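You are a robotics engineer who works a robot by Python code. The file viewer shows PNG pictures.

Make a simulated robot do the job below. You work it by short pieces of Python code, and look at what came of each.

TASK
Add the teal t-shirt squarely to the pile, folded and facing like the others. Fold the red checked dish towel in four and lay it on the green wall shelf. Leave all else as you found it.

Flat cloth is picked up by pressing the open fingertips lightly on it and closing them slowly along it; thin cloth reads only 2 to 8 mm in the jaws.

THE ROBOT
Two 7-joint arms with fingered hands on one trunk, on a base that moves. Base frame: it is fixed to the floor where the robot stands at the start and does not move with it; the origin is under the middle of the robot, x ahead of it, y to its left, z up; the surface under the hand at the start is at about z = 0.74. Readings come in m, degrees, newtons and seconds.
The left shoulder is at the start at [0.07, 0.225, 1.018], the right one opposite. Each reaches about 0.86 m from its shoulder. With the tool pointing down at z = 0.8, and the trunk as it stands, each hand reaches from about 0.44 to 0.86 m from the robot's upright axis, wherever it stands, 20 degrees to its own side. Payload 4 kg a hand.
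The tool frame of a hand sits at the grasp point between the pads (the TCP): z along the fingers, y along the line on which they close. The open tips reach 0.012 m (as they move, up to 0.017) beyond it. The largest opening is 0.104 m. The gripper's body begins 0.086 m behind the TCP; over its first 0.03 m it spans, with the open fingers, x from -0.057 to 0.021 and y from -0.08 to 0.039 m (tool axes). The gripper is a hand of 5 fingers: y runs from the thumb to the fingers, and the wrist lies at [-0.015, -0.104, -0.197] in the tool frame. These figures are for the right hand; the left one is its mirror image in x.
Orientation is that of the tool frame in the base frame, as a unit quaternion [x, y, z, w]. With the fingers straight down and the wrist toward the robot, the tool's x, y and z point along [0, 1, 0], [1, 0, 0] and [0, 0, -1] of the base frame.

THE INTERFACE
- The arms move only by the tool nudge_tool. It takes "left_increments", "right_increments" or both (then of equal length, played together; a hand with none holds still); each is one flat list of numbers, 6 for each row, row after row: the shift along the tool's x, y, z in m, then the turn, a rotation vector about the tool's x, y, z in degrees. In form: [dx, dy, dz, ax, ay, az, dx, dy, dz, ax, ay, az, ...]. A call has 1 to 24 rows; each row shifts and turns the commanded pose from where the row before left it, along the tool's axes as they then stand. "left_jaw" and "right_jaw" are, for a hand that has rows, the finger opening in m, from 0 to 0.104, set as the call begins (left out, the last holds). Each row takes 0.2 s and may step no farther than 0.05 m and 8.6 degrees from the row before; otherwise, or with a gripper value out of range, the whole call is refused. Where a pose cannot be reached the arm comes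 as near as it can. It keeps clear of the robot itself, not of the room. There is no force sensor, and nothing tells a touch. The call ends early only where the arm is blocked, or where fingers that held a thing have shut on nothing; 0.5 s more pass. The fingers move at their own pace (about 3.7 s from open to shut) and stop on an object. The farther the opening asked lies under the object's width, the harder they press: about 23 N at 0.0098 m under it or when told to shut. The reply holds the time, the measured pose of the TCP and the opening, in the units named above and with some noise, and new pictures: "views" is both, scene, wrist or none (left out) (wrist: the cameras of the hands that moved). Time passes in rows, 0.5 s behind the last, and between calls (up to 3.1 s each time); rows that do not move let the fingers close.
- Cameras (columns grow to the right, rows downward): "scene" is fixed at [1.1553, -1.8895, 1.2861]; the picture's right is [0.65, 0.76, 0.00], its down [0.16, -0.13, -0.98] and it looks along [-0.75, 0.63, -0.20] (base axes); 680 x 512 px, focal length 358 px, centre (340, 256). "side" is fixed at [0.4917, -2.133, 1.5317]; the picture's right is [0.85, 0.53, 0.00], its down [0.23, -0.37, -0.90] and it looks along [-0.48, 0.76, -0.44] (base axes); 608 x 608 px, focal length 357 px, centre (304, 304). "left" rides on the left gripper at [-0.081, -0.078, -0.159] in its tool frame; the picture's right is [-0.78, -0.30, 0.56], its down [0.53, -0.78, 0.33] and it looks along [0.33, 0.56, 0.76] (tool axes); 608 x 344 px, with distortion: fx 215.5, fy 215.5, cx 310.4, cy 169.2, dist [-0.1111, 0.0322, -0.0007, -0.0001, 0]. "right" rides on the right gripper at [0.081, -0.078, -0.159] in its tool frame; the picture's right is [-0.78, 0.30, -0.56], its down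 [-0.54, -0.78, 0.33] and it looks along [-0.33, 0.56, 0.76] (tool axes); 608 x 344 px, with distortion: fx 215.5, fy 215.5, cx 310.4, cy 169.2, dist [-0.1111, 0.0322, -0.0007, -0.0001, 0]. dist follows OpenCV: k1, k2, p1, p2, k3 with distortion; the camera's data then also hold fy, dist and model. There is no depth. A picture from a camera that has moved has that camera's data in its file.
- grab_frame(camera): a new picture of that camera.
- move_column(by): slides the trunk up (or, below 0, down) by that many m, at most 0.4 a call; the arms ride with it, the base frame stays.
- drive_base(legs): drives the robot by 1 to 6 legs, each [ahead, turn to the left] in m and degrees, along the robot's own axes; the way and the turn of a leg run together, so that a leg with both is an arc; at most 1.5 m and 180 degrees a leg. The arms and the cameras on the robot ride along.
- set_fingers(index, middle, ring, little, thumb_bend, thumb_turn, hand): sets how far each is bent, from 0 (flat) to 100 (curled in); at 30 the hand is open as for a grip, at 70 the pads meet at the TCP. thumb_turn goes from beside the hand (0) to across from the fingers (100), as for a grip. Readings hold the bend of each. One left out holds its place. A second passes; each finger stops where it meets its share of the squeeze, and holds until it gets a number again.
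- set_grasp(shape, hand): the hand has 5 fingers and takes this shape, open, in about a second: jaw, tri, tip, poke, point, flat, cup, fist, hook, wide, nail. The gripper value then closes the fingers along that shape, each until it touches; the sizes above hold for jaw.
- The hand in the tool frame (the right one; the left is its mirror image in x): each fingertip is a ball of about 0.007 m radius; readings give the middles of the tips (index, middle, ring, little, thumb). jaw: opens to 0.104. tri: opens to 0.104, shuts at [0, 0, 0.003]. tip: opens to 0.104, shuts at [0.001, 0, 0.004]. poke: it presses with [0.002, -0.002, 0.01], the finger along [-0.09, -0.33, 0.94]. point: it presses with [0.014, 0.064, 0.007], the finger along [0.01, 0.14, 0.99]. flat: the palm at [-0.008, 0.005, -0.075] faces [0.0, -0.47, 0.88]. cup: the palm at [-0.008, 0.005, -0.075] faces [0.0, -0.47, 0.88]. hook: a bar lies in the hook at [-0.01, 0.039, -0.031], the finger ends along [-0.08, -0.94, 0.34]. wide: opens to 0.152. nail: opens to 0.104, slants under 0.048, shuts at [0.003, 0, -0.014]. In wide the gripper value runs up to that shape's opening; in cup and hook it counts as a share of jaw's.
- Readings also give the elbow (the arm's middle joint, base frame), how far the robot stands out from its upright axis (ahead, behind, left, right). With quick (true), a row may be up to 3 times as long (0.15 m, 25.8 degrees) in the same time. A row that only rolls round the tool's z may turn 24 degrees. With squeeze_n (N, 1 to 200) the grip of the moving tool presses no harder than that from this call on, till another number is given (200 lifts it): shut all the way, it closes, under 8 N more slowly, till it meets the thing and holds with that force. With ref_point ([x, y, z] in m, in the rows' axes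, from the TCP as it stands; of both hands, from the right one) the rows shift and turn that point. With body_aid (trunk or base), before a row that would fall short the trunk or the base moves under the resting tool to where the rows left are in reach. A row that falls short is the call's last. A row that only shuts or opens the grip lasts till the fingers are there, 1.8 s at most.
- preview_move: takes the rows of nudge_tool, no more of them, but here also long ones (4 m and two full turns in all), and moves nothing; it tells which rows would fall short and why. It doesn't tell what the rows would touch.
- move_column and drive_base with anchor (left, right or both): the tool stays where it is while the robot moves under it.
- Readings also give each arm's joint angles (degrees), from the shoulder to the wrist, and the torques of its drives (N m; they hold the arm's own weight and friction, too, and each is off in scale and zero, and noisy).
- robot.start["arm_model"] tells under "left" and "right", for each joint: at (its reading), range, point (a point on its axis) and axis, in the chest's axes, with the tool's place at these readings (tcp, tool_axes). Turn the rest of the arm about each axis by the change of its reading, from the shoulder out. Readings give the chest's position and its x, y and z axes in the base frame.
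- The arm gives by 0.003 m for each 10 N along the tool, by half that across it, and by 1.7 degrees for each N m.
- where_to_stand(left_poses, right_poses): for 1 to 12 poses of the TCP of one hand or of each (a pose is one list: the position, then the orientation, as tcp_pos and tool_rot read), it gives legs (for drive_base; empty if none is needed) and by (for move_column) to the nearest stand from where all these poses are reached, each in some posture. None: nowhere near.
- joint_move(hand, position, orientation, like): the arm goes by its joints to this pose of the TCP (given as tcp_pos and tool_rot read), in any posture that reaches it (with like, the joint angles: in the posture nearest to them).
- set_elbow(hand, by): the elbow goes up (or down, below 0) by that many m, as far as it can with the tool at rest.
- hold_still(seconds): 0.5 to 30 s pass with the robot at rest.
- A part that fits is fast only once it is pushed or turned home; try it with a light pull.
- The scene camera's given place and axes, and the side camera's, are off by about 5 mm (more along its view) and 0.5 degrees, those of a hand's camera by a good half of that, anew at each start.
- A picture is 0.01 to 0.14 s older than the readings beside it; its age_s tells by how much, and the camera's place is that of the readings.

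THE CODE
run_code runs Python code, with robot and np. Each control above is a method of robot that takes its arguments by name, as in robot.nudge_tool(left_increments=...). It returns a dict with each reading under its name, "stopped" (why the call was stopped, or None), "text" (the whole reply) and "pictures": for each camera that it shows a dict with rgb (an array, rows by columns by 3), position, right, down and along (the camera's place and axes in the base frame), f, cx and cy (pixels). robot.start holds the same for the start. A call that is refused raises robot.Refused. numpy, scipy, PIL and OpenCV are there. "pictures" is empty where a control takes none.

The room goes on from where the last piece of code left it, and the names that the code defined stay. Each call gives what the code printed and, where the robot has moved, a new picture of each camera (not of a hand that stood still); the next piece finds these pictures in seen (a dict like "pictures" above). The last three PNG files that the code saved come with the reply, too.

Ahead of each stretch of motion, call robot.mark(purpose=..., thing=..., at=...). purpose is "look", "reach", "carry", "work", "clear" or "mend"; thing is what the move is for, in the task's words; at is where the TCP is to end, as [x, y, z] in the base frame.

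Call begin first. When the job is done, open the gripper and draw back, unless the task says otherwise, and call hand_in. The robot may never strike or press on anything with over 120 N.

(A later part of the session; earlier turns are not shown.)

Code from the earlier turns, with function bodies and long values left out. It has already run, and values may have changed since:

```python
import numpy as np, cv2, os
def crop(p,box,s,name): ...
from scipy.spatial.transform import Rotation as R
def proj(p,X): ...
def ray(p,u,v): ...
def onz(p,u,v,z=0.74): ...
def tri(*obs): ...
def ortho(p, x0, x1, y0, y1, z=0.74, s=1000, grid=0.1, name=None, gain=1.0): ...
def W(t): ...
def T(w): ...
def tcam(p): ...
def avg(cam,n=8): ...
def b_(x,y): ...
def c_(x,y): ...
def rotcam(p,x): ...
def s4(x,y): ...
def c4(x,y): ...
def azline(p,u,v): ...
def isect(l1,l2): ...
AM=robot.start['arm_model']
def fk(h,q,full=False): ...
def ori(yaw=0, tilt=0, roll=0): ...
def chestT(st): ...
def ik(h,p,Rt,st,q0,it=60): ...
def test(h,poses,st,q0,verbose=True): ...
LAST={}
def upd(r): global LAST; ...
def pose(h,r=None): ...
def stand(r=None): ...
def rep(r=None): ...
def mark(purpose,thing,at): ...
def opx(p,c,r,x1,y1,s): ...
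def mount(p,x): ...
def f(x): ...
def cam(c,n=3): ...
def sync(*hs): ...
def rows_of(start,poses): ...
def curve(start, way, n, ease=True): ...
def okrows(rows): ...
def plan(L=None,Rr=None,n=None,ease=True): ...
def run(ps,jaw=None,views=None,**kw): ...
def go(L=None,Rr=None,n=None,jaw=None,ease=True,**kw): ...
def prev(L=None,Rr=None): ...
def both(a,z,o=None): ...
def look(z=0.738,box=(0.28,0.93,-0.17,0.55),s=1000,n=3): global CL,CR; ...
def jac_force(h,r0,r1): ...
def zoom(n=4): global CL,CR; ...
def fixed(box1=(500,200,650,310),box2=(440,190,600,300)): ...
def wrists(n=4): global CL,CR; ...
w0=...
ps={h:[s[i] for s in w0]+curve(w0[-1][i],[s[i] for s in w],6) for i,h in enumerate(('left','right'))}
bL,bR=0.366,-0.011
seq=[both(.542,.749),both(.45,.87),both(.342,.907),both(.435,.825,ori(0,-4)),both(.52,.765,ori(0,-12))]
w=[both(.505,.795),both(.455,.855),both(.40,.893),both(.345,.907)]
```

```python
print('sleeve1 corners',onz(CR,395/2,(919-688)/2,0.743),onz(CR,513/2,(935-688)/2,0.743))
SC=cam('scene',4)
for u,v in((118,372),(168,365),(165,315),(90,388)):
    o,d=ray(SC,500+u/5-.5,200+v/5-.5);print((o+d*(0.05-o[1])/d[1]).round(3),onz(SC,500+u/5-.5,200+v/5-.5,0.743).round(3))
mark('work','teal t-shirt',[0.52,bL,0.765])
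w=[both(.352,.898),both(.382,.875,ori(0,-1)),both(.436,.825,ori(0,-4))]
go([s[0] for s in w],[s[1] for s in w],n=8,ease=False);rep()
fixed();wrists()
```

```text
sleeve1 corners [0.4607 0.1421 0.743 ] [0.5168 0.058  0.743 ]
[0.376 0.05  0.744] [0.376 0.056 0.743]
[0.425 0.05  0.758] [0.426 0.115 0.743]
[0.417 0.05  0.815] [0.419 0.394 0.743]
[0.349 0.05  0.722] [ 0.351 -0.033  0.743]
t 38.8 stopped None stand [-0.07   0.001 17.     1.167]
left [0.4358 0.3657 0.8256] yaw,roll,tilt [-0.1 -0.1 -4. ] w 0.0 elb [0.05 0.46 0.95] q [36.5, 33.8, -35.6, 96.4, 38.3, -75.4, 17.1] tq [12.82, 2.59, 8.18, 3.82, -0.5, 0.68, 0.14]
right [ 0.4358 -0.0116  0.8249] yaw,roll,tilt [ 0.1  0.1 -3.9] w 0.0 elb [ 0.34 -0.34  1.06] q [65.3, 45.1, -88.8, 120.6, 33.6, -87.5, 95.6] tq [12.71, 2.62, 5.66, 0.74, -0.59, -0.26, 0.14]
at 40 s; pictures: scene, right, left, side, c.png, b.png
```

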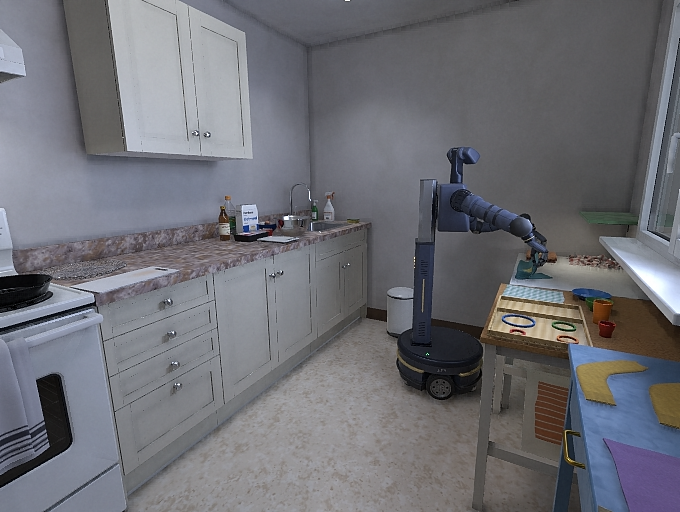

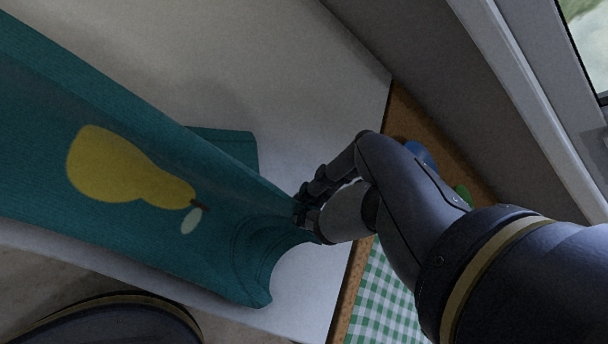

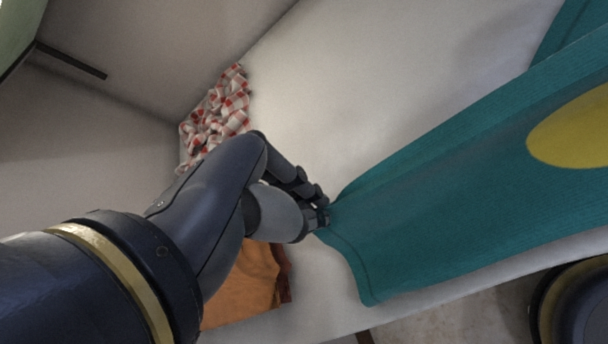

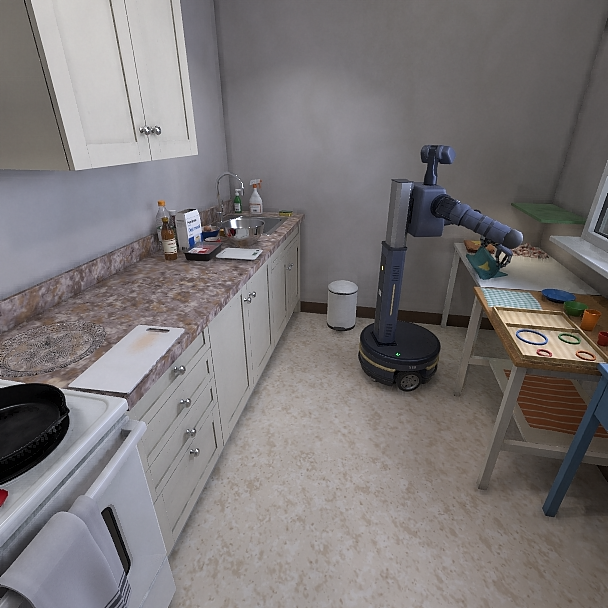

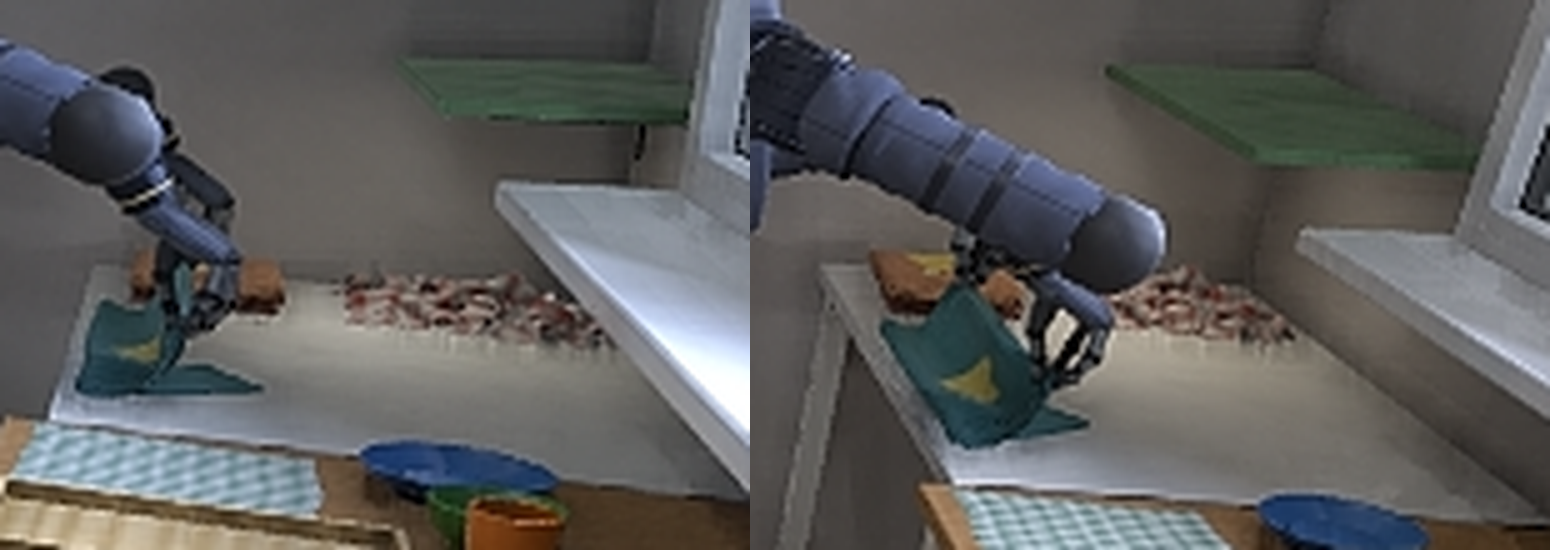

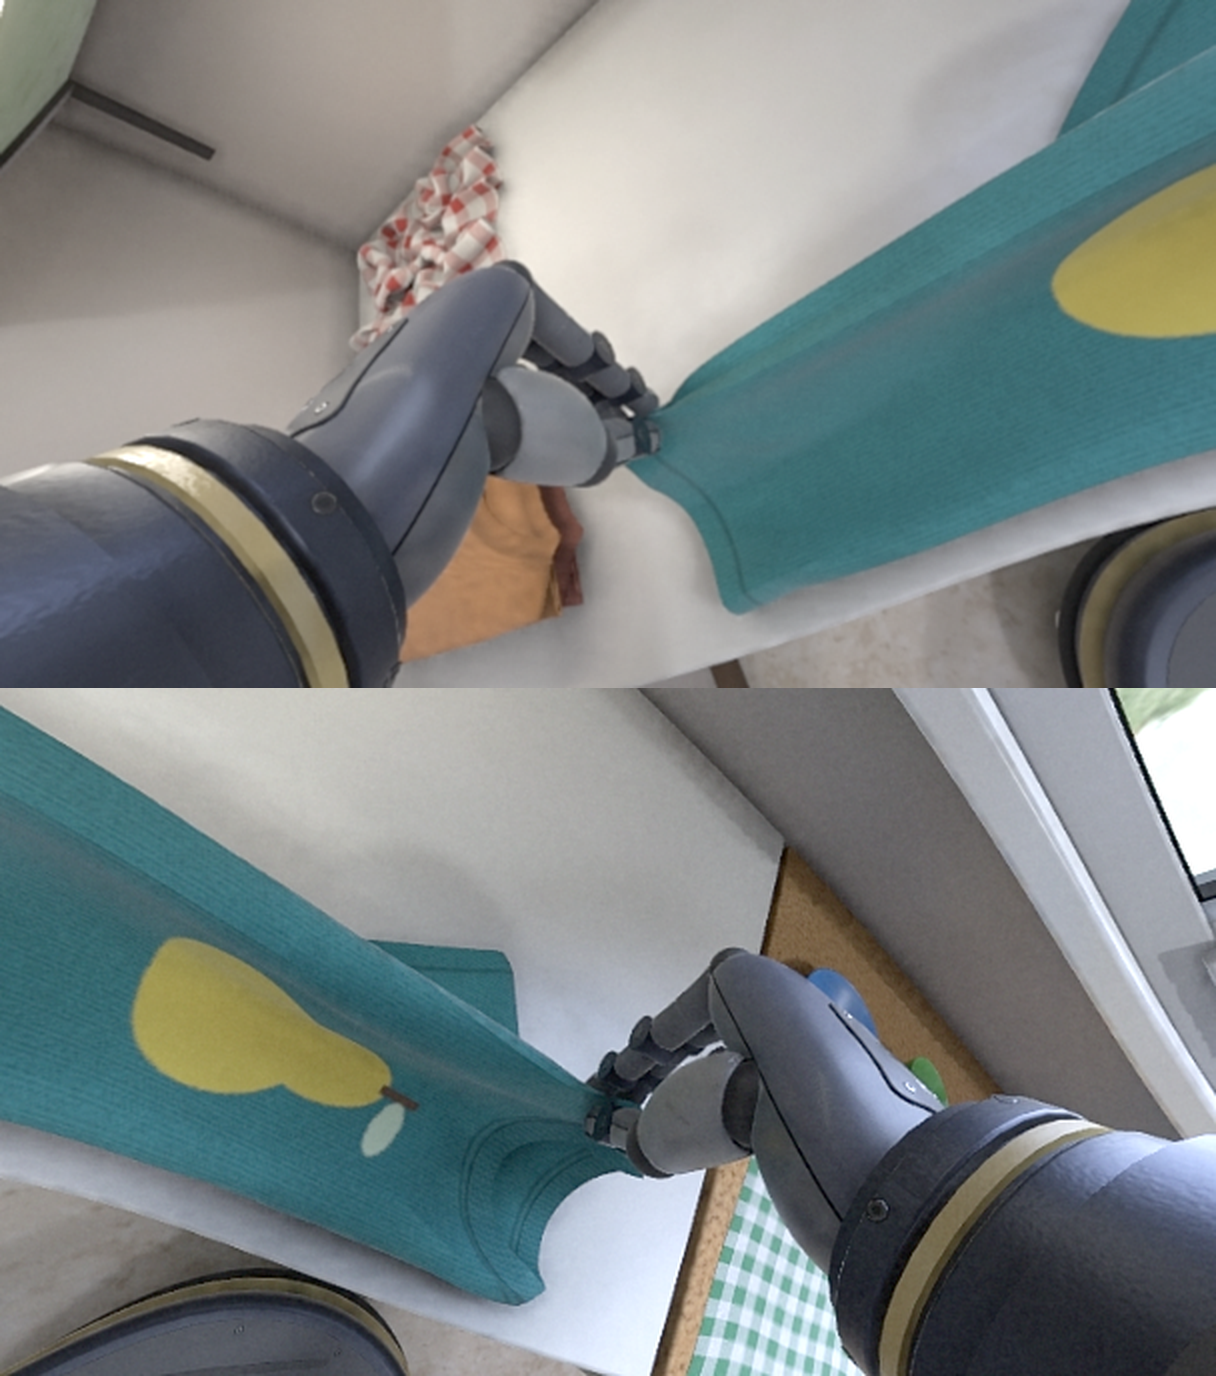

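```python
mark('work','teal t-shirt',[0.508,bL,0.766])
w=[both(.452,.804,ori(0,-6)),both(.483,.782,ori(0,-9)),both(.508,.766,ori(0,-12))]
go([s[0] for s in w],[s[1] for s in w],n=6,ease=False);rep()
look(z=0.75,box=(0.28,0.65,-0.12,0.45),s=1300);fixed();wrists()
```

```text
t 41.7 stopped None stand [-0.07   0.001 17.     1.167]
left [0.508  0.3653 0.7669] yaw,roll,tilt [ -0.2   0.1 -11.8] w 0.0 elb [0.14 0.4  0.97] q [47.8, 19.7, -40.7, 64.2, 38.0, -70.6, 7.1] tq [15.87, 1.49, 6.55, 3.89, -0.44, 0.58, 0.18]
right [ 0.5077 -0.0109  0.7664] yaw,roll,tilt [  0.2   0.2 -11.8] w 0.0 elb [ 0.35 -0.31  1.05] q [63.3, 40.8, -86.7, 97.0, 42.6, -73.1, 81.3] tq [14.86, 3.17, 5.99, 0.68, -0.49, -0.07, 0.11]
at 42 s; pictures: scene, right, left, side, a.png, c.png, b.png
```

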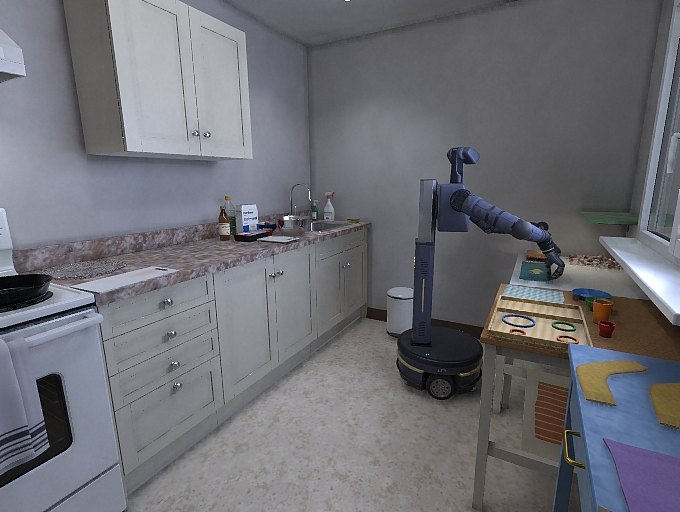

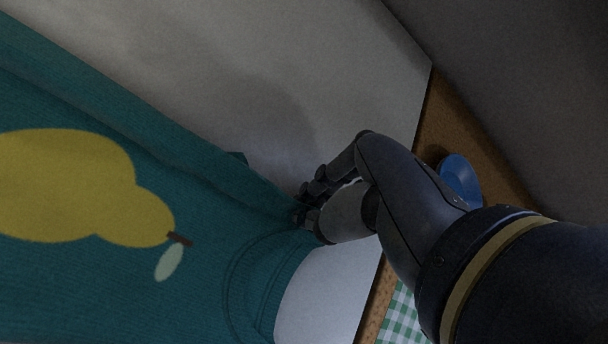

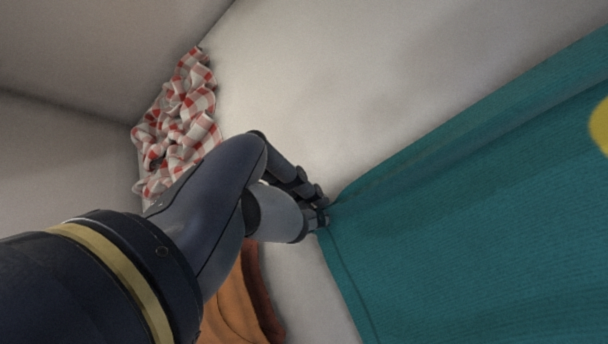

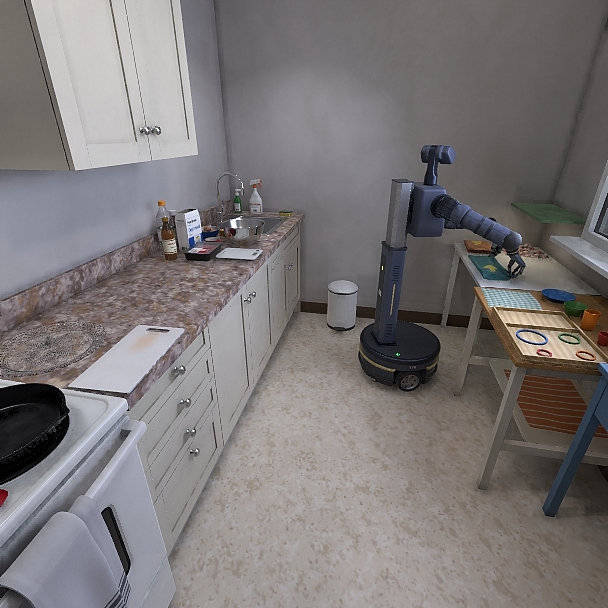

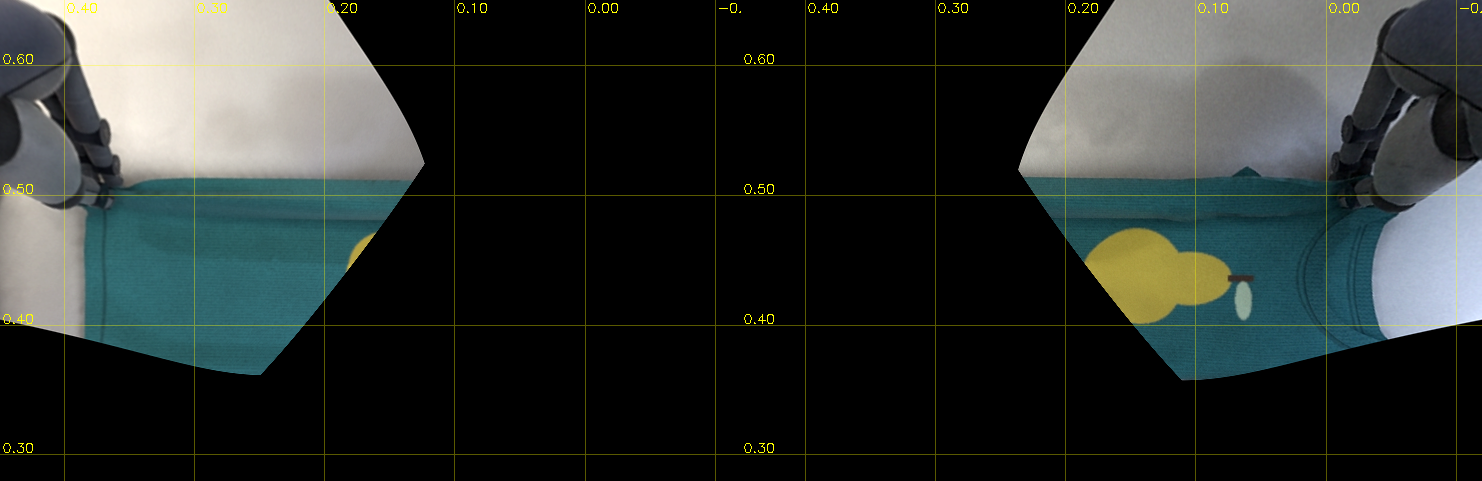

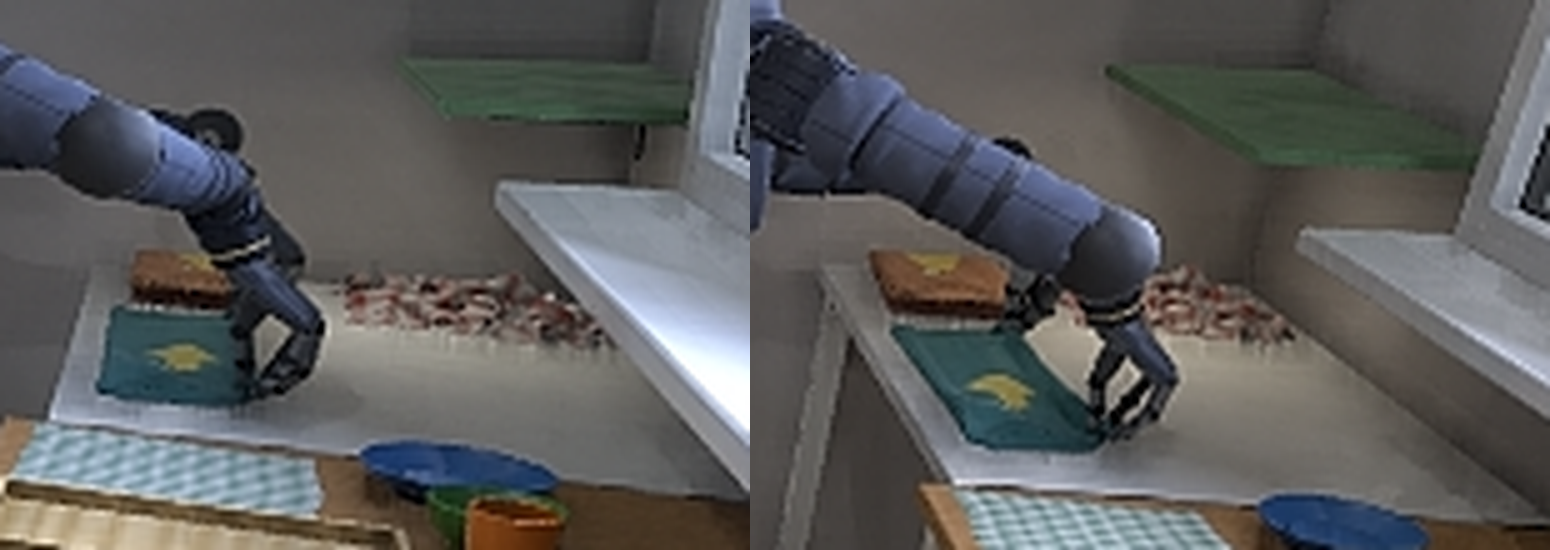

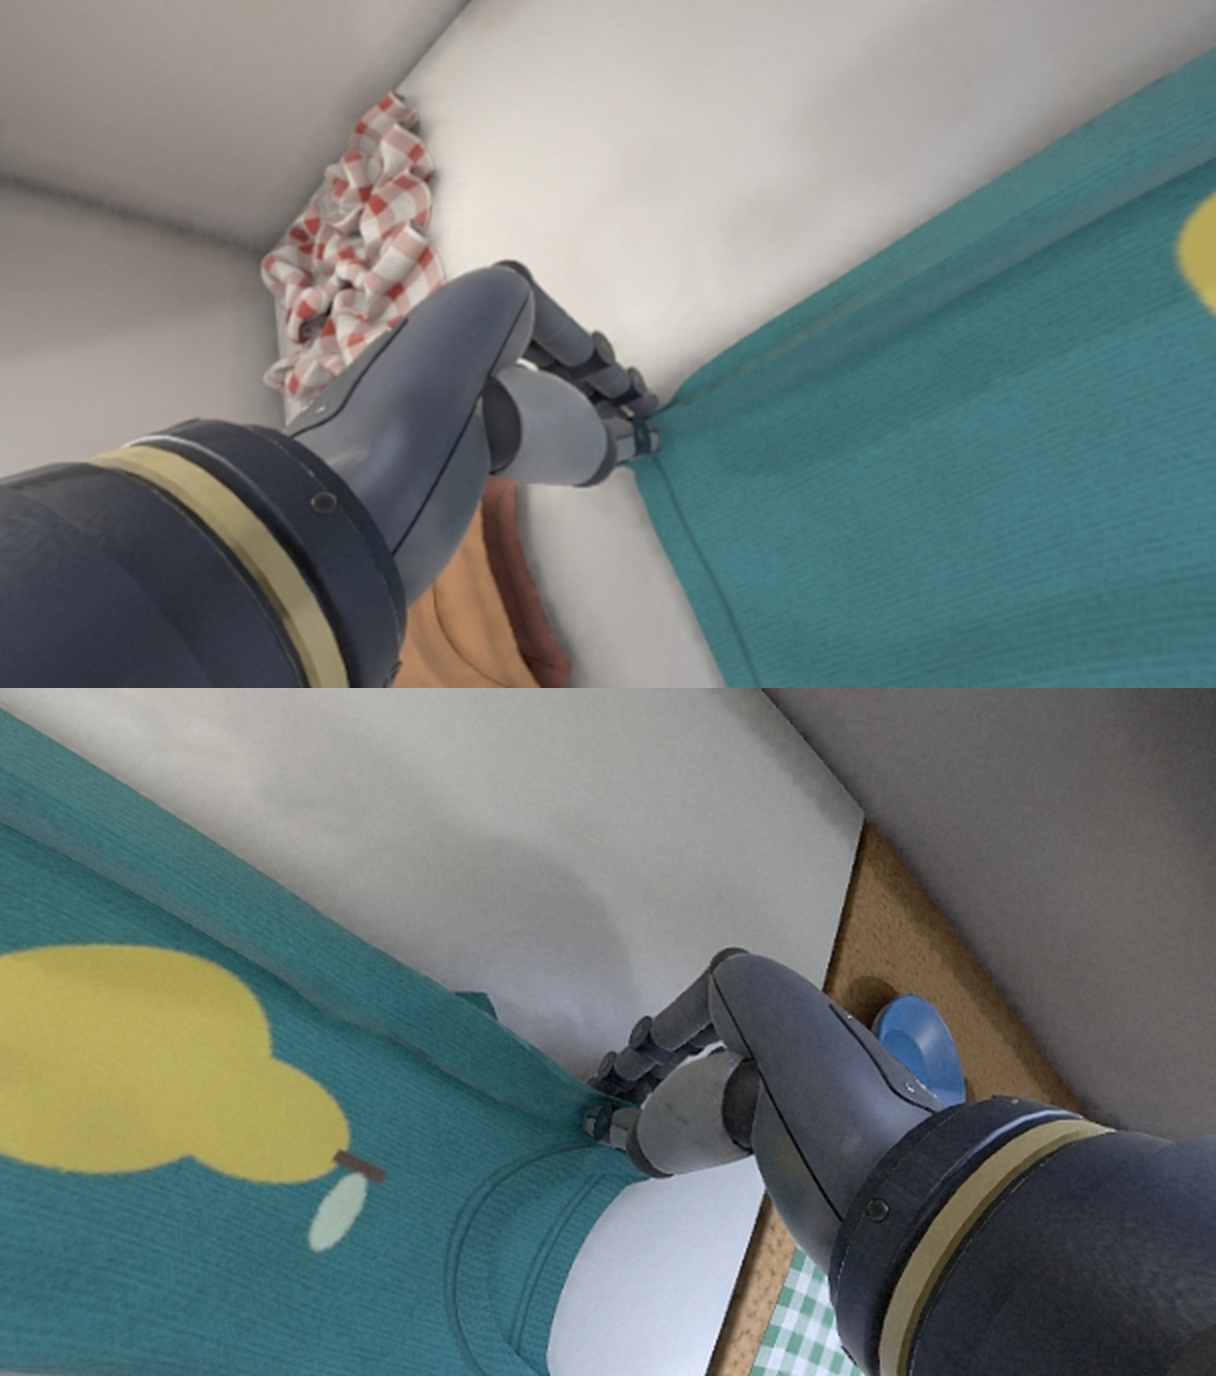

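```python
def segd(p1,q1,p2,q2):
    t=np.linspace(0,1,12)[:,None];A=p1+(q1-p1)*t;B=p2+(q2-p2)*t
    return np.linalg.norm(A[:,None]-B[None],axis=2).min()
def caps(h,q,st):
    c,Rc=chestT(st);P_,RR,pts,axs=fk(h,q,True);P_=Rc@P_+c;RR=Rc@RR;pts=pts@Rc.T+c;m=1 if h=='right' else -1
    tl=lambda x,y,z:P_+RR@np.array([m*x,y,z])
    return [('upper',pts[1],pts[3],0.052),('fore',pts[3],pts[5],0.046),('wrist',pts[5],tl(-.015,-.035,-.11),0.042),('hand',tl(-.017,0,-.09),tl(-.017,0,-.045),0.04),('cam',tl(.081,-.078,-.159),tl(.04,-.075,-.159),0.022)]
BOX={'table':([0.32,-2,0.70],[0.93,0.75,0.74]),'wall':([-3,0.755,0],[2,2,3]),'back':([0.93,-3,0],[2,2,3]),'shelf':([0.665,0.12,1.035],[0.95,0.75,1.056]),'sill':([0.708,-1.5,0.943],[0.95,0.115,0.98])}
def boxd(a,b,lo,hi):
    t=np.linspace(0,1,14)[:,None];A=a+(b-a)*t;return np.linalg.norm(np.maximum(np.maximum(np.array(lo)-A,A-np.array(hi)),0),axis=1).min()
def clear(qs,st):
    C={h:caps(h,q,st) for h,q in qs.items()};env=(9,'');slf=(9,'')
    c,Rc=chestT(st)
    for h in C:
        for n,a,b,r in C[h]:
            for k,(lo,hi) in BOX.items():
                if n=='hand' and k=='table':continue
                env=min(env,(round(boxd(a,b,lo,hi)-r,3),h[0]+n+'-'+k))
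            if n!='upper': slf=min(slf,(round(boxd(Rc.T@(a-c),Rc.T@(b-c),[-.12,-.13,-.2],[.13,.13,.1])-r,3),h[0]+n+'-trunk'))
    if len(C)==2:
        for n,a,b,r in C['left']:
            for n2,a2,b2,r2 in C['right']: slf=min(slf,(round(segd(a,b,a2,b2)-r-r2,3),n+'-'+n2))
    return env,slf
def sim(L,Rr,st,q0,sub=3,verbose=True):
    qs=dict(q0);last=None
    for l,r_ in zip(L,Rr):
        s=''
        for h,w in(('left',l),('right',r_)):
            if w is None: continue
            q,e,er,pts=ik(h,w[0],w[1],st,qs[h]);qs[h]=q
            rg=np.array(AM[h]['range']);mg=np.minimum(q-rg[:,0],rg[:,1]-q)
            s+='%s e%.3f/%.0f m%.0f(j%d) el%s | '%(h[0],e,er,mg.min(),mg.argmin()+1,pts[3].round(2))
        if verbose:print('  ',s,clear(qs,st))
    return qs
def qnow(): return {h:LAST[h+'_joint angles'] for h in('left','right')}
for zc in (1.167,1.28):
  for yl,yr in((60,105),(70,110)):
    st=stand();st[3]=zc;print('pick',zc,yl,yr)
    oL=ori(yl,0,-6);oR=ori(yr,0,6)
    q=sim([([.42,.25,.85],ori(yl/2)),([.372,.166,.75],oL),([.372,.25,1.0],oL)],[([.52,.05,.85],ori(yr/2)),([.505,.166,.75],oR),([.505,.25,1.0],oR)],st,qnow())
    for st2 in([0.05,0.16,55,zc],[0.1,0.2,55,zc],[0.08,0.2,40,zc]):
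        print(' place',st2)
        sim([([.396,.47,1.0],oL),([.396,.675,.8],oL)],[([.53,.47,1.0],oR),([.53,.675,.8],oR)],st2,q)
```

```text
pick 1.167 60 105
   l e0.000/0 m15(j6) el[0.1  0.39 0.93] | r e0.000/0 m46(j4) el[ 0.36 -0.33  1.1 ] |  ((np.float64(0.135), 'rhand-sill'), (np.float64(0.061), 'cam-cam'))
   l e0.000/0 m13(j6) el[0.03 0.24 0.85] | r e0.000/0 m33(j2) el[ 0.36 -0.14  1.03] |  ((np.float64(0.076), 'lwrist-table'), (np.float64(0.031), 'cam-cam'))
   l e0.030/6 m0(j2) el[0.14 0.16 0.92] | r e0.000/0 m24(j2) el[ 0.38 -0.08  1.17] |  ((np.float64(0.094), 'rwrist-shelf'), (np.float64(0.029), 'cam-cam'))
 place [0.05, 0.16, 55, 1.167]
   l e0.023/5 m0(j2) el[0.13 0.42 0.93] | r e0.000/0 m41(j4) el[0.6  0.07 1.17] |  ((np.float64(0.071), 'rwrist-shelf'), (np.float64(0.032), 'cam-cam'))
   l e0.000/0 m21(j2) el[0.04 0.49 0.9 ] | r e0.000/0 m39(j4) el[0.52 0.29 1.07] |  ((np.float64(0.027), 'lhand-wall'), (np.float64(0.032), 'cam-cam'))
 place [0.1, 0.2, 55, 1.167]
   l e0.056/10 m0(j2) el[0.14 0.41 0.9 ] | r e0.000/0 m27(j4) el[0.65 0.07 1.17] |  ((np.float64(0.071), 'rupper-shelf'), (np.float64(0.041), 'lfore-trunk'))
   l e0.000/0 m21(j2) el[0.05 0.49 0.87] | r e0.000/0 m51(j2) el[0.6  0.28 1.07] |  ((np.float64(0.014), 'rupper-shelf'), (np.float64(0.032), 'cam-cam'))
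 place [0.08, 0.2, 40, 1.167]
   l e0.054/12 m0(j2) el[0.17 0.39 0.89] | r e0.000/0 m43(j4) el[0.61 0.07 1.17] |  ((np.float64(0.071), 'rwrist-shelf'), (np.float64(0.038), 'cam-cam'))
   l e0.000/0 m21(j2) el[0.07 0.47 0.85] | r e0.000/0 m22(j2) el[0.5  0.29 1.06] |  ((np.float64(0.027), 'lhand-wall'), (np.float64(0.032), 'cam-cam'))
pick 1.167 70 110
   l e0.000/0 m12(j6) el[0.1  0.38 0.92] | r e0.000/0 m46(j4) el[ 0.36 -0.33  1.1 ] |  ((np.float64(0.134), 'rhand-sill'), (np.float64(0.063), 'cam-cam'))
   l e0.000/0 m10(j6) el[0.04 0.21 0.85] | r e0.000/0 m30(j2) el[ 0.36 -0.12  1.04] |  ((np.float64(0.076), 'lwrist-table'), (np.float64(0.022), 'cam-cam'))
   l e0.043/8 m0(j2) el[0.14 0.16 0.92] | r e0.000/0 m21(j2) el[ 0.37 -0.07  1.17] |  ((np.float64(0.092), 'rwrist-shelf'), (np.float64(0.022), 'cam-cam'))
 place [0.05, 0.16, 55, 1.167]
   l e0.045/7 m0(j2) el[0.13 0.42 0.93] | r e0.000/0 m43(j4) el[0.6  0.08 1.16] |  ((np.float64(0.069), 'rwrist-shelf'), (np.float64(0.032), 'cam-cam'))
   l e0.000/0 m20(j2) el[0.04 0.49 0.91] | r e0.000/0 m34(j4) el[0.51 0.3  1.07] |  ((np.float64(0.031), 'lhand-wall'), (np.float64(0.023), 'cam-cam'))
 place [0.1, 0.2, 55, 1.167]
   l e0.073/13 m0(j2) el[0.14 0.4  0.89] | r e0.000/0 m29(j4) el[0.65 0.08 1.17] |  ((np.float64(0.066), 'rupper-shelf'), (np.float64(0.038), 'lfore-trunk'))
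   l e0.000/0 m20(j2) el[0.06 0.49 0.87] | r e0.000/0 m50(j2) el[0.6  0.29 1.07] |  ((np.float64(0.017), 'rupper-shelf'), (np.float64(0.023), 'cam-cam'))
 place [0.08, 0.2, 40, 1.167]
   l e0.064/14 m0(j2) el[0.17 0.39 0.89] | r e0.000/0 m45(j4) el[0.61 0.08 1.16] |  ((np.float64(0.069), 'rwrist-shelf'), (np.float64(0.037), 'cam-cam'))
   l e0.000/0 m20(j2) el[0.08 0.47 0.85] | r e0.000/0 m18(j2) el[0.49 0.31 1.07] |  ((np.float64(0.031), 'lhand-wall'), (np.float64(0.023), 'cam-cam'))
pick 1.28 60 105
   l e0.000/0 m32(j6) el[0.05 0.36 1.  ] | r e0.000/0 m50(j3) el[ 0.35 -0.3   1.17] |  ((np.float64(0.135), 'rhand-sill'), (np.float64(0.061), 'cam-cam'))
   l e0.000/0 m23(j2) el[0.02 0.25 0.96] | r e0.021/1 m0(j4) el[ 0.31 -0.05  1.11] |  ((np.float64(0.076), 'lwrist-table'), (np.float64(0.011), 'cam-cam'))
   l e0.000/0 m5(j6) el[0.06 0.19 0.98] | r e0.085/36 m0(j2) el[0.3  0.03 1.26] |  ((np.float64(0.159), 'rwrist-shelf'), (np.float64(0.025), 'cam-fore'))
 place [0.05, 0.16, 55, 1.28]
   l e0.000/0 m8(j6) el[0.07 0.42 1.  ] | r e0.265/145 m0(j2) el[0.32 0.41 1.2 ] |  ((np.float64(0.01), 'rfore-wall'), (np.float64(-0.088), 'fore-upper'))
   l e0.000/0 m23(j2) el[0.02 0.49 1.01] | r e0.015/0 m13(j4) el[0.45 0.32 1.13] |  ((np.float64(0.027), 'lhand-wall'), (np.float64(0.022), 'cam-cam'))
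 place [0.1, 0.2, 55, 1.28]
   l e0.000/0 m6(j6) el[0.09 0.39 0.98] | r e0.243/146 m0(j2) el[0.36 0.44 1.16] |  ((np.float64(-0.011), 'rfore-wall'), (np.float64(-0.063), 'wrist-upper'))
   l e0.000/0 m23(j2) el[0.03 0.47 0.97] | r e0.353/143 m0(j2) el[0.37 0.45 1.23] |  ((np.float64(-0.04), 'rfore-wall'), (np.float64(0.038), 'fore-hand'))
 place [0.08, 0.2, 40, 1.28]
   l e0.000/0 m6(j6) el[0.1  0.37 0.97] | r e0.147/130 m0(j2) el[0.41 0.37 1.22] |  ((np.float64(0.06), 'rcam-shelf'), (np.float64(-0.015), 'cam-upper'))
   l e0.000/0 m26(j2) el[0.03 0.47 0.96] | r e0.026/0 m0(j4) el[0.42 0.33 1.14] |  ((np.float64(0.027), 'lhand-wall'), (np.float64(0.016), 'cam-cam'))
pick 1.28 70 110
   l e0.000/0 m29(j6) el[0.06 0.35 1.  ] | r e0.000/0 m49(j3) el[ 0.36 -0.3   1.17] |  ((np.float64(0.134), 'rhand-sill'), (np.float64(0.063), 'cam-cam'))
   l e0.000/0 m19(j2) el[0.03 0.23 0.96] | r e0.028/1 m0(j4) el[ 0.31 -0.05  1.11] |  ((np.float64(0.076), 'lwrist-table'), (np.float64(-0.003), 'cam-cam'))
   l e0.000/0 m3(j6) el[0.07 0.17 0.99] | r e0.076/24 m0(j2) el[0.3  0.03 1.25] |  ((np.float64(0.148), 'rwrist-shelf'), (np.float64(0.008), 'cam-fore'))
 place [0.05, 0.16, 55, 1.28]
   l e0.000/0 m5(j6) el[0.08 0.4  1.01] | r e0.265/140 m0(j2) el[0.32 0.4  1.19] |  ((np.float64(0.013), 'rfore-wall'), (np.float64(-0.08), 'fore-upper'))
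   l e0.000/0 m21(j2) el[0.03 0.48 1.01] | r e0.023/0 m0(j4) el[0.42 0.35 1.14] |  ((np.float64(0.031), 'lhand-wall'), (np.float64(0.011), 'cam-cam'))
 place [0.1, 0.2, 55, 1.28]
   l e0.000/0 m2(j2) el[0.1  0.36 0.98] | r e0.245/141 m0(j2) el[0.36 0.43 1.16] |  ((np.float64(-0.006), 'rfore-wall'), (np.float64(-0.077), 'wrist-upper'))
   l e0.000/0 m21(j2) el[0.04 0.47 0.97] | r e0.349/138 m0(j2) el[0.37 0.45 1.22] |  ((np.float64(-0.036), 'rfore-wall'), (np.float64(0.038), 'fore-hand'))
 place [0.08, 0.2, 40, 1.28]
   l e0.000/0 m3(j2) el[0.11 0.36 0.98] | r e0.146/125 m0(j2) el[0.41 0.37 1.22] |  ((np.float64(0.056), 'rcam-shelf'), (np.float64(-0.018), 'cam-upper'))
   l e0.000/0 m23(j2) el[0.05 0.46 0.96] | r e0.034/1 m0(j4) el[0.42 0.33 1.14] |  ((np.float64(0.031), 'lhand-wall'), (np.float64(0.008), 'cam-cam'))
at 42 s; pictures: none, as the robot has not moved
```

```python
import itertools,time
def pair(cx,cy,z,rot=0,sep=0.133,yl=65,yr=100,tl=2,tr=2,roll=6):
    d=np.array([np.cos(np.radians(rot)),np.sin(np.radians(rot)),0])*sep/2;c=np.array([cx,cy,z])
    return (c-d,ori(yl+rot,tl,-roll)),(c+d,ori(yr+rot,tr,roll))
def score(seq,st,q0):
    qs=dict(q0);mg=99;err=0;cl=(9,'');sl=(9,'')
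    for w in seq:
        for h,x in zip(('left','right'),w):
            q,e,er,pts=ik(h,x[0],x[1],st,qs[h],it=40);qs[h]=q
            rg=np.array(AM[h]['range']);m=np.minimum(q-rg[:,0],rg[:,1]-q);m[3]=min(m[3],(q[3]-2)*0.6)
            mg=min(mg,m.min());err=max(err,e)
        a,b=clear(qs,st);cl=min(cl,a);sl=min(sl,b)
    return round(err,3),round(mg),cl,sl
qp={'left':[35,5,-20,90,-30,-90,-30],'right':[80,40,-110,80,-20,30,90]}
qp=sim([([.42,.25,.85],ori(30)),pair(.44,.166,.75)[0]],[([.52,.05,.85],ori(50)),pair(.44,.166,.75)[1]],stand(),qnow());print(qp)
res=[];t0=time.time()
for a,b,hd,z in itertools.product((0.0,0.05,0.1),(0.1,0.15,0.2),(38,48,58),(1.167,1.24)):
    s_=score([pair(.463,.45,1.01),pair(.463,.57,.89),pair(.463,.672,.80)],[a,b,hd,z],qp)
    res.append((s_,(a,b,hd,z)))
res.sort(key=lambda r:(r[0][0]>0.002,-r[0][1]))
for r in res[:14]:print(r)
print(time.time()-t0)
```

```text
l e0.000/0 m15(j6) el[0.1  0.39 0.93] | r e0.000/0 m45(j4) el[ 0.36 -0.33  1.1 ] |  ((np.float64(0.135), 'rhand-sill'), (np.float64(0.056), 'cam-cam'))
   l e0.000/0 m12(j6) el[0.03 0.22 0.85] | r e0.000/0 m36(j2) el[ 0.36 -0.16  1.03] |  ((np.float64(0.075), 'lwrist-table'), (np.float64(0.018), 'cam-cam'))
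{'left': array([  13.5483,   -5.6011,  -43.367 ,   96.6191,  -34.8799, -103.012 ,
         83.4094]), 'right': array([ 64.7614,  12.9069, -82.5277,  46.6402, 109.6315, -56.4382,
       -63.0205])}
((np.float64(0.0), 0, (np.float64(0.035), 'lhand-wall'), (np.float64(0.018), 'cam-cam')), (0.0, 0.2, 58, 1.24))
((np.float64(0.001), 0, (np.float64(0.035), 'lhand-wall'), (np.float64(0.018), 'cam-cam')), (0.05, 0.15, 58, 1.24))
((np.float64(0.001), 0, (np.float64(0.035), 'lhand-wall'), (np.float64(0.018), 'cam-cam')), (0.1, 0.1, 58, 1.24))
((np.float64(0.0), 0, (np.float64(0.035), 'lhand-wall'), (np.float64(0.018), 'cam-cam')), (0.1, 0.15, 48, 1.24))
((np.float64(0.001), 0, (np.float64(0.035), 'lhand-wall'), (np.float64(0.018), 'cam-cam')), (0.1, 0.15, 58, 1.24))
((np.float64(0.002), 0, (np.float64(0.035), 'lhand-wall'), (np.float64(-0.007), 'lfore-trunk')), (0.1, 0.2, 38, 1.24))
((np.float64(0.049), 7, (np.float64(0.035), 'lhand-wall'), (np.float64(-0.005), 'cam-cam')), (0.0, 0.1, 58, 1.24))
((np.float64(0.08), 3, (np.float64(0.035), 'lhand-wall'), (np.float64(0.011), 'cam-cam')), (0.0, 0.1, 48, 1.24))
((np.float64(0.104), 0, (np.float64(0.035), 'lhand-wall'), (np.float64(0.017), 'cam-cam')), (0.0, 0.1, 38, 1.167))
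((np.float64(0.13), 0, (np.float64(0.035), 'lhand-wall'), (np.float64(0.007), 'cam-cam')), (0.0, 0.1, 38, 1.24))
((np.float64(0.063), 0, (np.float64(0.035), 'lhand-wall'), (np.float64(0.001), 'cam-cam')), (0.0, 0.1, 48, 1.167))
((np.float64(0.02), 0, (np.float64(0.035), 'lhand-wall'), (np.float64(0.004), 'cam-cam')), (0.0, 0.1, 58, 1.167))
((np.float64(0.062), 0, (np.float64(0.035), 'lhand-wall'), (np.float64(-0.002), 'cam-cam')), (0.0, 0.15, 38, 1.167))
((np.float64(0.086), 0, (np.float64(0.035), 'lhand-wall'), (np.float64(0.009), 'cam-cam')), (0.0, 0.15, 38, 1.24))
2.4798872470855713
at 42 s; pictures: none, as the robot has not moved
```

```python
Z={}
for h in('left','right'):
    o=fk(h,np.zeros(7),True);Z[h]=o;print(h,o[0].round(3),o[1].round(2).tolist(),'\n',o[2].round(3).tolist(),'\n',o[3].round(2).tolist())
```

```text
left [ 0.034  0.21  -0.86 ] [[0.0, 0.8, -0.6], [1.0, 0.0, 0.0], [0.0, -0.6, -0.8]] 
 [[0.07, 0.155, 0.0], [0.07, 0.225, 0.0], [0.07, 0.225, -0.099], [0.09, 0.225, -0.33], [0.07, 0.225, -0.429], [0.07, 0.225, -0.64], [0.07, 0.225, -0.695]] 
 [[0.0, -1.0, -0.0], [1.0, -0.0, 0.0], [-0.0, -0.0, 1.0], [-0.0, -1.0, -0.0], [-0.0, -0.0, 1.0], [-0.0, -1.0, -0.0], [0.0, -0.0, 1.0]]
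right [ 0.035 -0.21  -0.86 ] [[0.0, 0.8, -0.6], [1.0, 0.0, 0.0], [0.0, -0.6, -0.8]] 
 [[0.07, -0.155, 0.0], [0.07, -0.225, -0.0], [0.07, -0.225, -0.099], [0.09, -0.225, -0.33], [0.07, -0.225, -0.429], [0.07, -0.225, -0.64], [0.07, -0.225, -0.695]] 
 [[0.0, -1.0, -0.0], [-1.0, 0.0, -0.0], [0.0, 0.0, -1.0], [0.0, -1.0, -0.0], [0.0, 0.0, -1.0], [-0.0, -1.0, -0.0], [0.0, 0.0, -1.0]]
at 42 s; pictures: none, as the robot has not moved
```

```python
import warnings;warnings.filterwarnings('ignore')
RG=np.array(AM['left']['range']);SH=np.array([0.07,0.225,0]);RT0=Z['left'][1];WT=RT0.T@(Z['left'][2][5]-Z['left'][0])
MY=np.diag([1,-1,1.]);MX=np.diag([-1,1,1.])
def allik(h,p,Rt,st,n=120):
    c,Rc=chestT(st);pc=Rc.T@(np.asarray(p,float)-c);Rtc=Rc.T@Rt
    if h=='right':pc=MY@pc;Rtc=MY@Rtc@MX
    w=pc+Rtc@WT-SH;d=np.linalg.norm(w)
    u=np.array([0.02,0,-0.33]);v=np.array([-0.02,0,-0.31]);l1=np.linalg.norm(u);l2=np.linalg.norm(v)
    cs=(d*d-l1*l1-l2*l2)/(2*l1*l2)
    if abs(cs)>1:return np.zeros((0,7))
    q4=np.arccos(cs)+np.arctan(.02/.33)+np.arctan(.02/.31)
    R4=R.from_euler('y',-q4);w0=u+R4.apply(v)
    Ra=R.align_vectors([w],[w0])[0]
    R3=R.from_rotvec(np.outer(np.linspace(-np.pi,np.pi,n,endpoint=False),w/d))*Ra
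    e=R3.as_euler('YXZ',degrees=True);e[:,0]*=-1
    f=((R3*R4).inv()*R.from_matrix(Rtc@RT0.T)).as_euler('ZYZ',degrees=True);f[:,1]*=-1
    f2=np.c_[(f[:,0]+360)%360-180,-f[:,1],(f[:,2]+360)%360-180]
    e2=np.c_[(e[:,0]+360)%360-180,180-e[:,1],(e[:,2]+360)%360-180]
    q4=np.full(n,np.degrees(q4))
    return np.vstack([np.c_[a,q4,b] for a in(e,e2) for b in(f,f2)])
def margins(Q):
    m=np.minimum(Q-RG[:,0],RG[:,1]-Q);m[:,3]=np.minimum(RG[3,1]-Q[:,3],(Q[:,3]-7)*0.6);return m
def best(h,p,Rt,st,near=None,wt=0.0):
    Q=allik(h,p,Rt,st)
    if not len(Q):return None,-99
    m=margins(Q).min(1);s=np.minimum(m,30)-(wt*np.linalg.norm(Q-near,axis=1) if near is not None else 0)-(Q[:,1]>90)*30
    i=s.argmax();return Q[i],m[i]
for h in('left','right'):
    Q=allik(h,*pose(h),stand());i=np.linalg.norm(Q-qnow()[h],axis=1).argmin();print(Q[i].round(1),qnow()[h])
def sc2(seq,st,q0,verbose=False):
    qs=dict(q0);mg={'left':99,'right':99};cl=(9,'');sl=(9,'')
    for w in seq:
        for h,x in zip(('left','right'),w):
            if x is None:continue
            q,m=best(h,x[0],x[1],st,np.array(qs[h]),0.05)
            mg[h]=min(mg[h],round(float(m)))
            if q is not None:qs[h]=q
            if verbose:print(h[0],np.round(x[0],3),round(float(m)),None if q is None else q.round(0),caps(h,qs[h],st)[0][2].round(2))
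        a,b=clear(qs,st);cl=min(cl,a);sl=min(sl,b)
    return mg['left'],mg['right'],(float(cl[0]),cl[1]),(float(sl[0]),sl[1])
for kw in(dict(yl=65,yr=100),dict(yl=50,yr=90),dict(yl=50,yr=95,tr=12)):
    res=[]
    for a,b,hd,z in itertools.product((-0.05,0.0,0.05,0.1),(0.1,0.15,0.2,0.25),(38,48,58,68),(1.167,1.22,1.28)):
        s_=sc2([pair(.463,.45,1.01,**kw),pair(.463,.672,.80,**kw)],[a,b,hd,z],qp)
        res.append((s_,(a,b,hd,z)))
    res.sort(key=lambda r:-min(r[0][:2]));print(kw)
    for r in res[:8]:print(r)
```

```text
[ 48.1  19.7 -40.8  63.4  38.2 -70.2   6.8] [47.8, 19.7, -40.7, 64.2, 38.0, -70.6, 7.1]
[ 62.   40.2 -84.8  96.2  42.1 -73.6  79.9] [63.3, 40.8, -86.7, 97.0, 42.6, -73.1, 81.3]
{'yl': 65, 'yr': 100}
((25, 26, (0.03, 'rupper-shelf'), (0.018, 'cam-cam')), (0.1, 0.15, 58, 1.167))
((24, 26, (0.035, 'lhand-wall'), (0.018, 'cam-cam')), (0.1, 0.15, 58, 1.22))
((22, 27, (0.002, 'lupper-wall'), (0.018, 'cam-cam')), (0.05, 0.2, 48, 1.167))
((22, 27, (-0.052, 'lupper-wall'), (0.018, 'cam-cam')), (0.05, 0.25, 38, 1.167))
((22, 26, (0.027, 'rupper-shelf'), (0.018, 'cam-cam')), (0.1, 0.1, 68, 1.167))
((22, 26, (0.035, 'lhand-wall'), (0.018, 'cam-cam')), (0.1, 0.1, 68, 1.22))
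((30, 21, (0.035, 'lhand-wall'), (0.018, 'cam-cam')), (0.1, 0.1, 58, 1.167))
((21, 22, (0.031, 'lupper-wall'), (0.018, 'cam-cam')), (0.1, 0.15, 48, 1.167))
{'yl': 50, 'yr': 90}
((27, 30, (-0.009, 'lupper-wall'), (0.032, 'cam-cam')), (0.05, 0.2, 48, 1.167))
((27, 26, (-0.0, 'lupper-wall'), (0.032, 'cam-cam')), (0.05, 0.2, 48, 1.22))
((25, 30, (0.028, 'lhand-wall'), (0.032, 'cam-cam')), (0.05, 0.15, 58, 1.167))
((25, 26, (0.028, 'lhand-wall'), (0.032, 'cam-cam')), (0.05, 0.15, 58, 1.22))
((27, 25, (0.028, 'lhand-wall'), (0.032, 'cam-cam')), (0.1, 0.1, 58, 1.167))
((24, 24, (0.009, 'lupper-wall'), (0.032, 'cam-cam')), (0.0, 0.2, 48, 1.167))
((25, 23, (-0.052, 'lupper-wall'), (0.032, 'cam-cam')), (0.0, 0.25, 38, 1.167))
((25, 23, (0.028, 'lhand-wall'), (0.032, 'cam-cam')), (0.1, 0.1, 68, 1.28))
{'yl': 50, 'yr': 95, 'tr': 12}
((27, 28, (-0.009, 'lupper-wall'), (0.039, 'cam-cam')), (0.05, 0.2, 48, 1.167))
((27, 28, (-0.0, 'lupper-wall'), (0.039, 'cam-cam')), (0.05, 0.2, 48, 1.22))
((27, 26, (0.028, 'lhand-wall'), (0.039, 'cam-cam')), (0.1, 0.1, 58, 1.167))
((25, 25, (-0.052, 'lupper-wall'), (0.039, 'cam-cam')), (0.0, 0.25, 38, 1.167))
((25, 27, (0.028, 'lhand-wall'), (0.039, 'cam-cam')), (0.05, 0.15, 58, 1.167))
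((25, 28, (0.028, 'lhand-wall'), (0.039, 'cam-cam')), (0.05, 0.15, 58, 1.22))
((24, 26, (0.009, 'lupper-wall'), (0.039, 'cam-cam')), (0.0, 0.2, 48, 1.167))
((28, 23, (0.028, 'lhand-wall'), (0.039, 'cam-cam')), (0.05, 0.15, 48, 1.167))
at 42 s; pictures: none, as the robot has not moved
```

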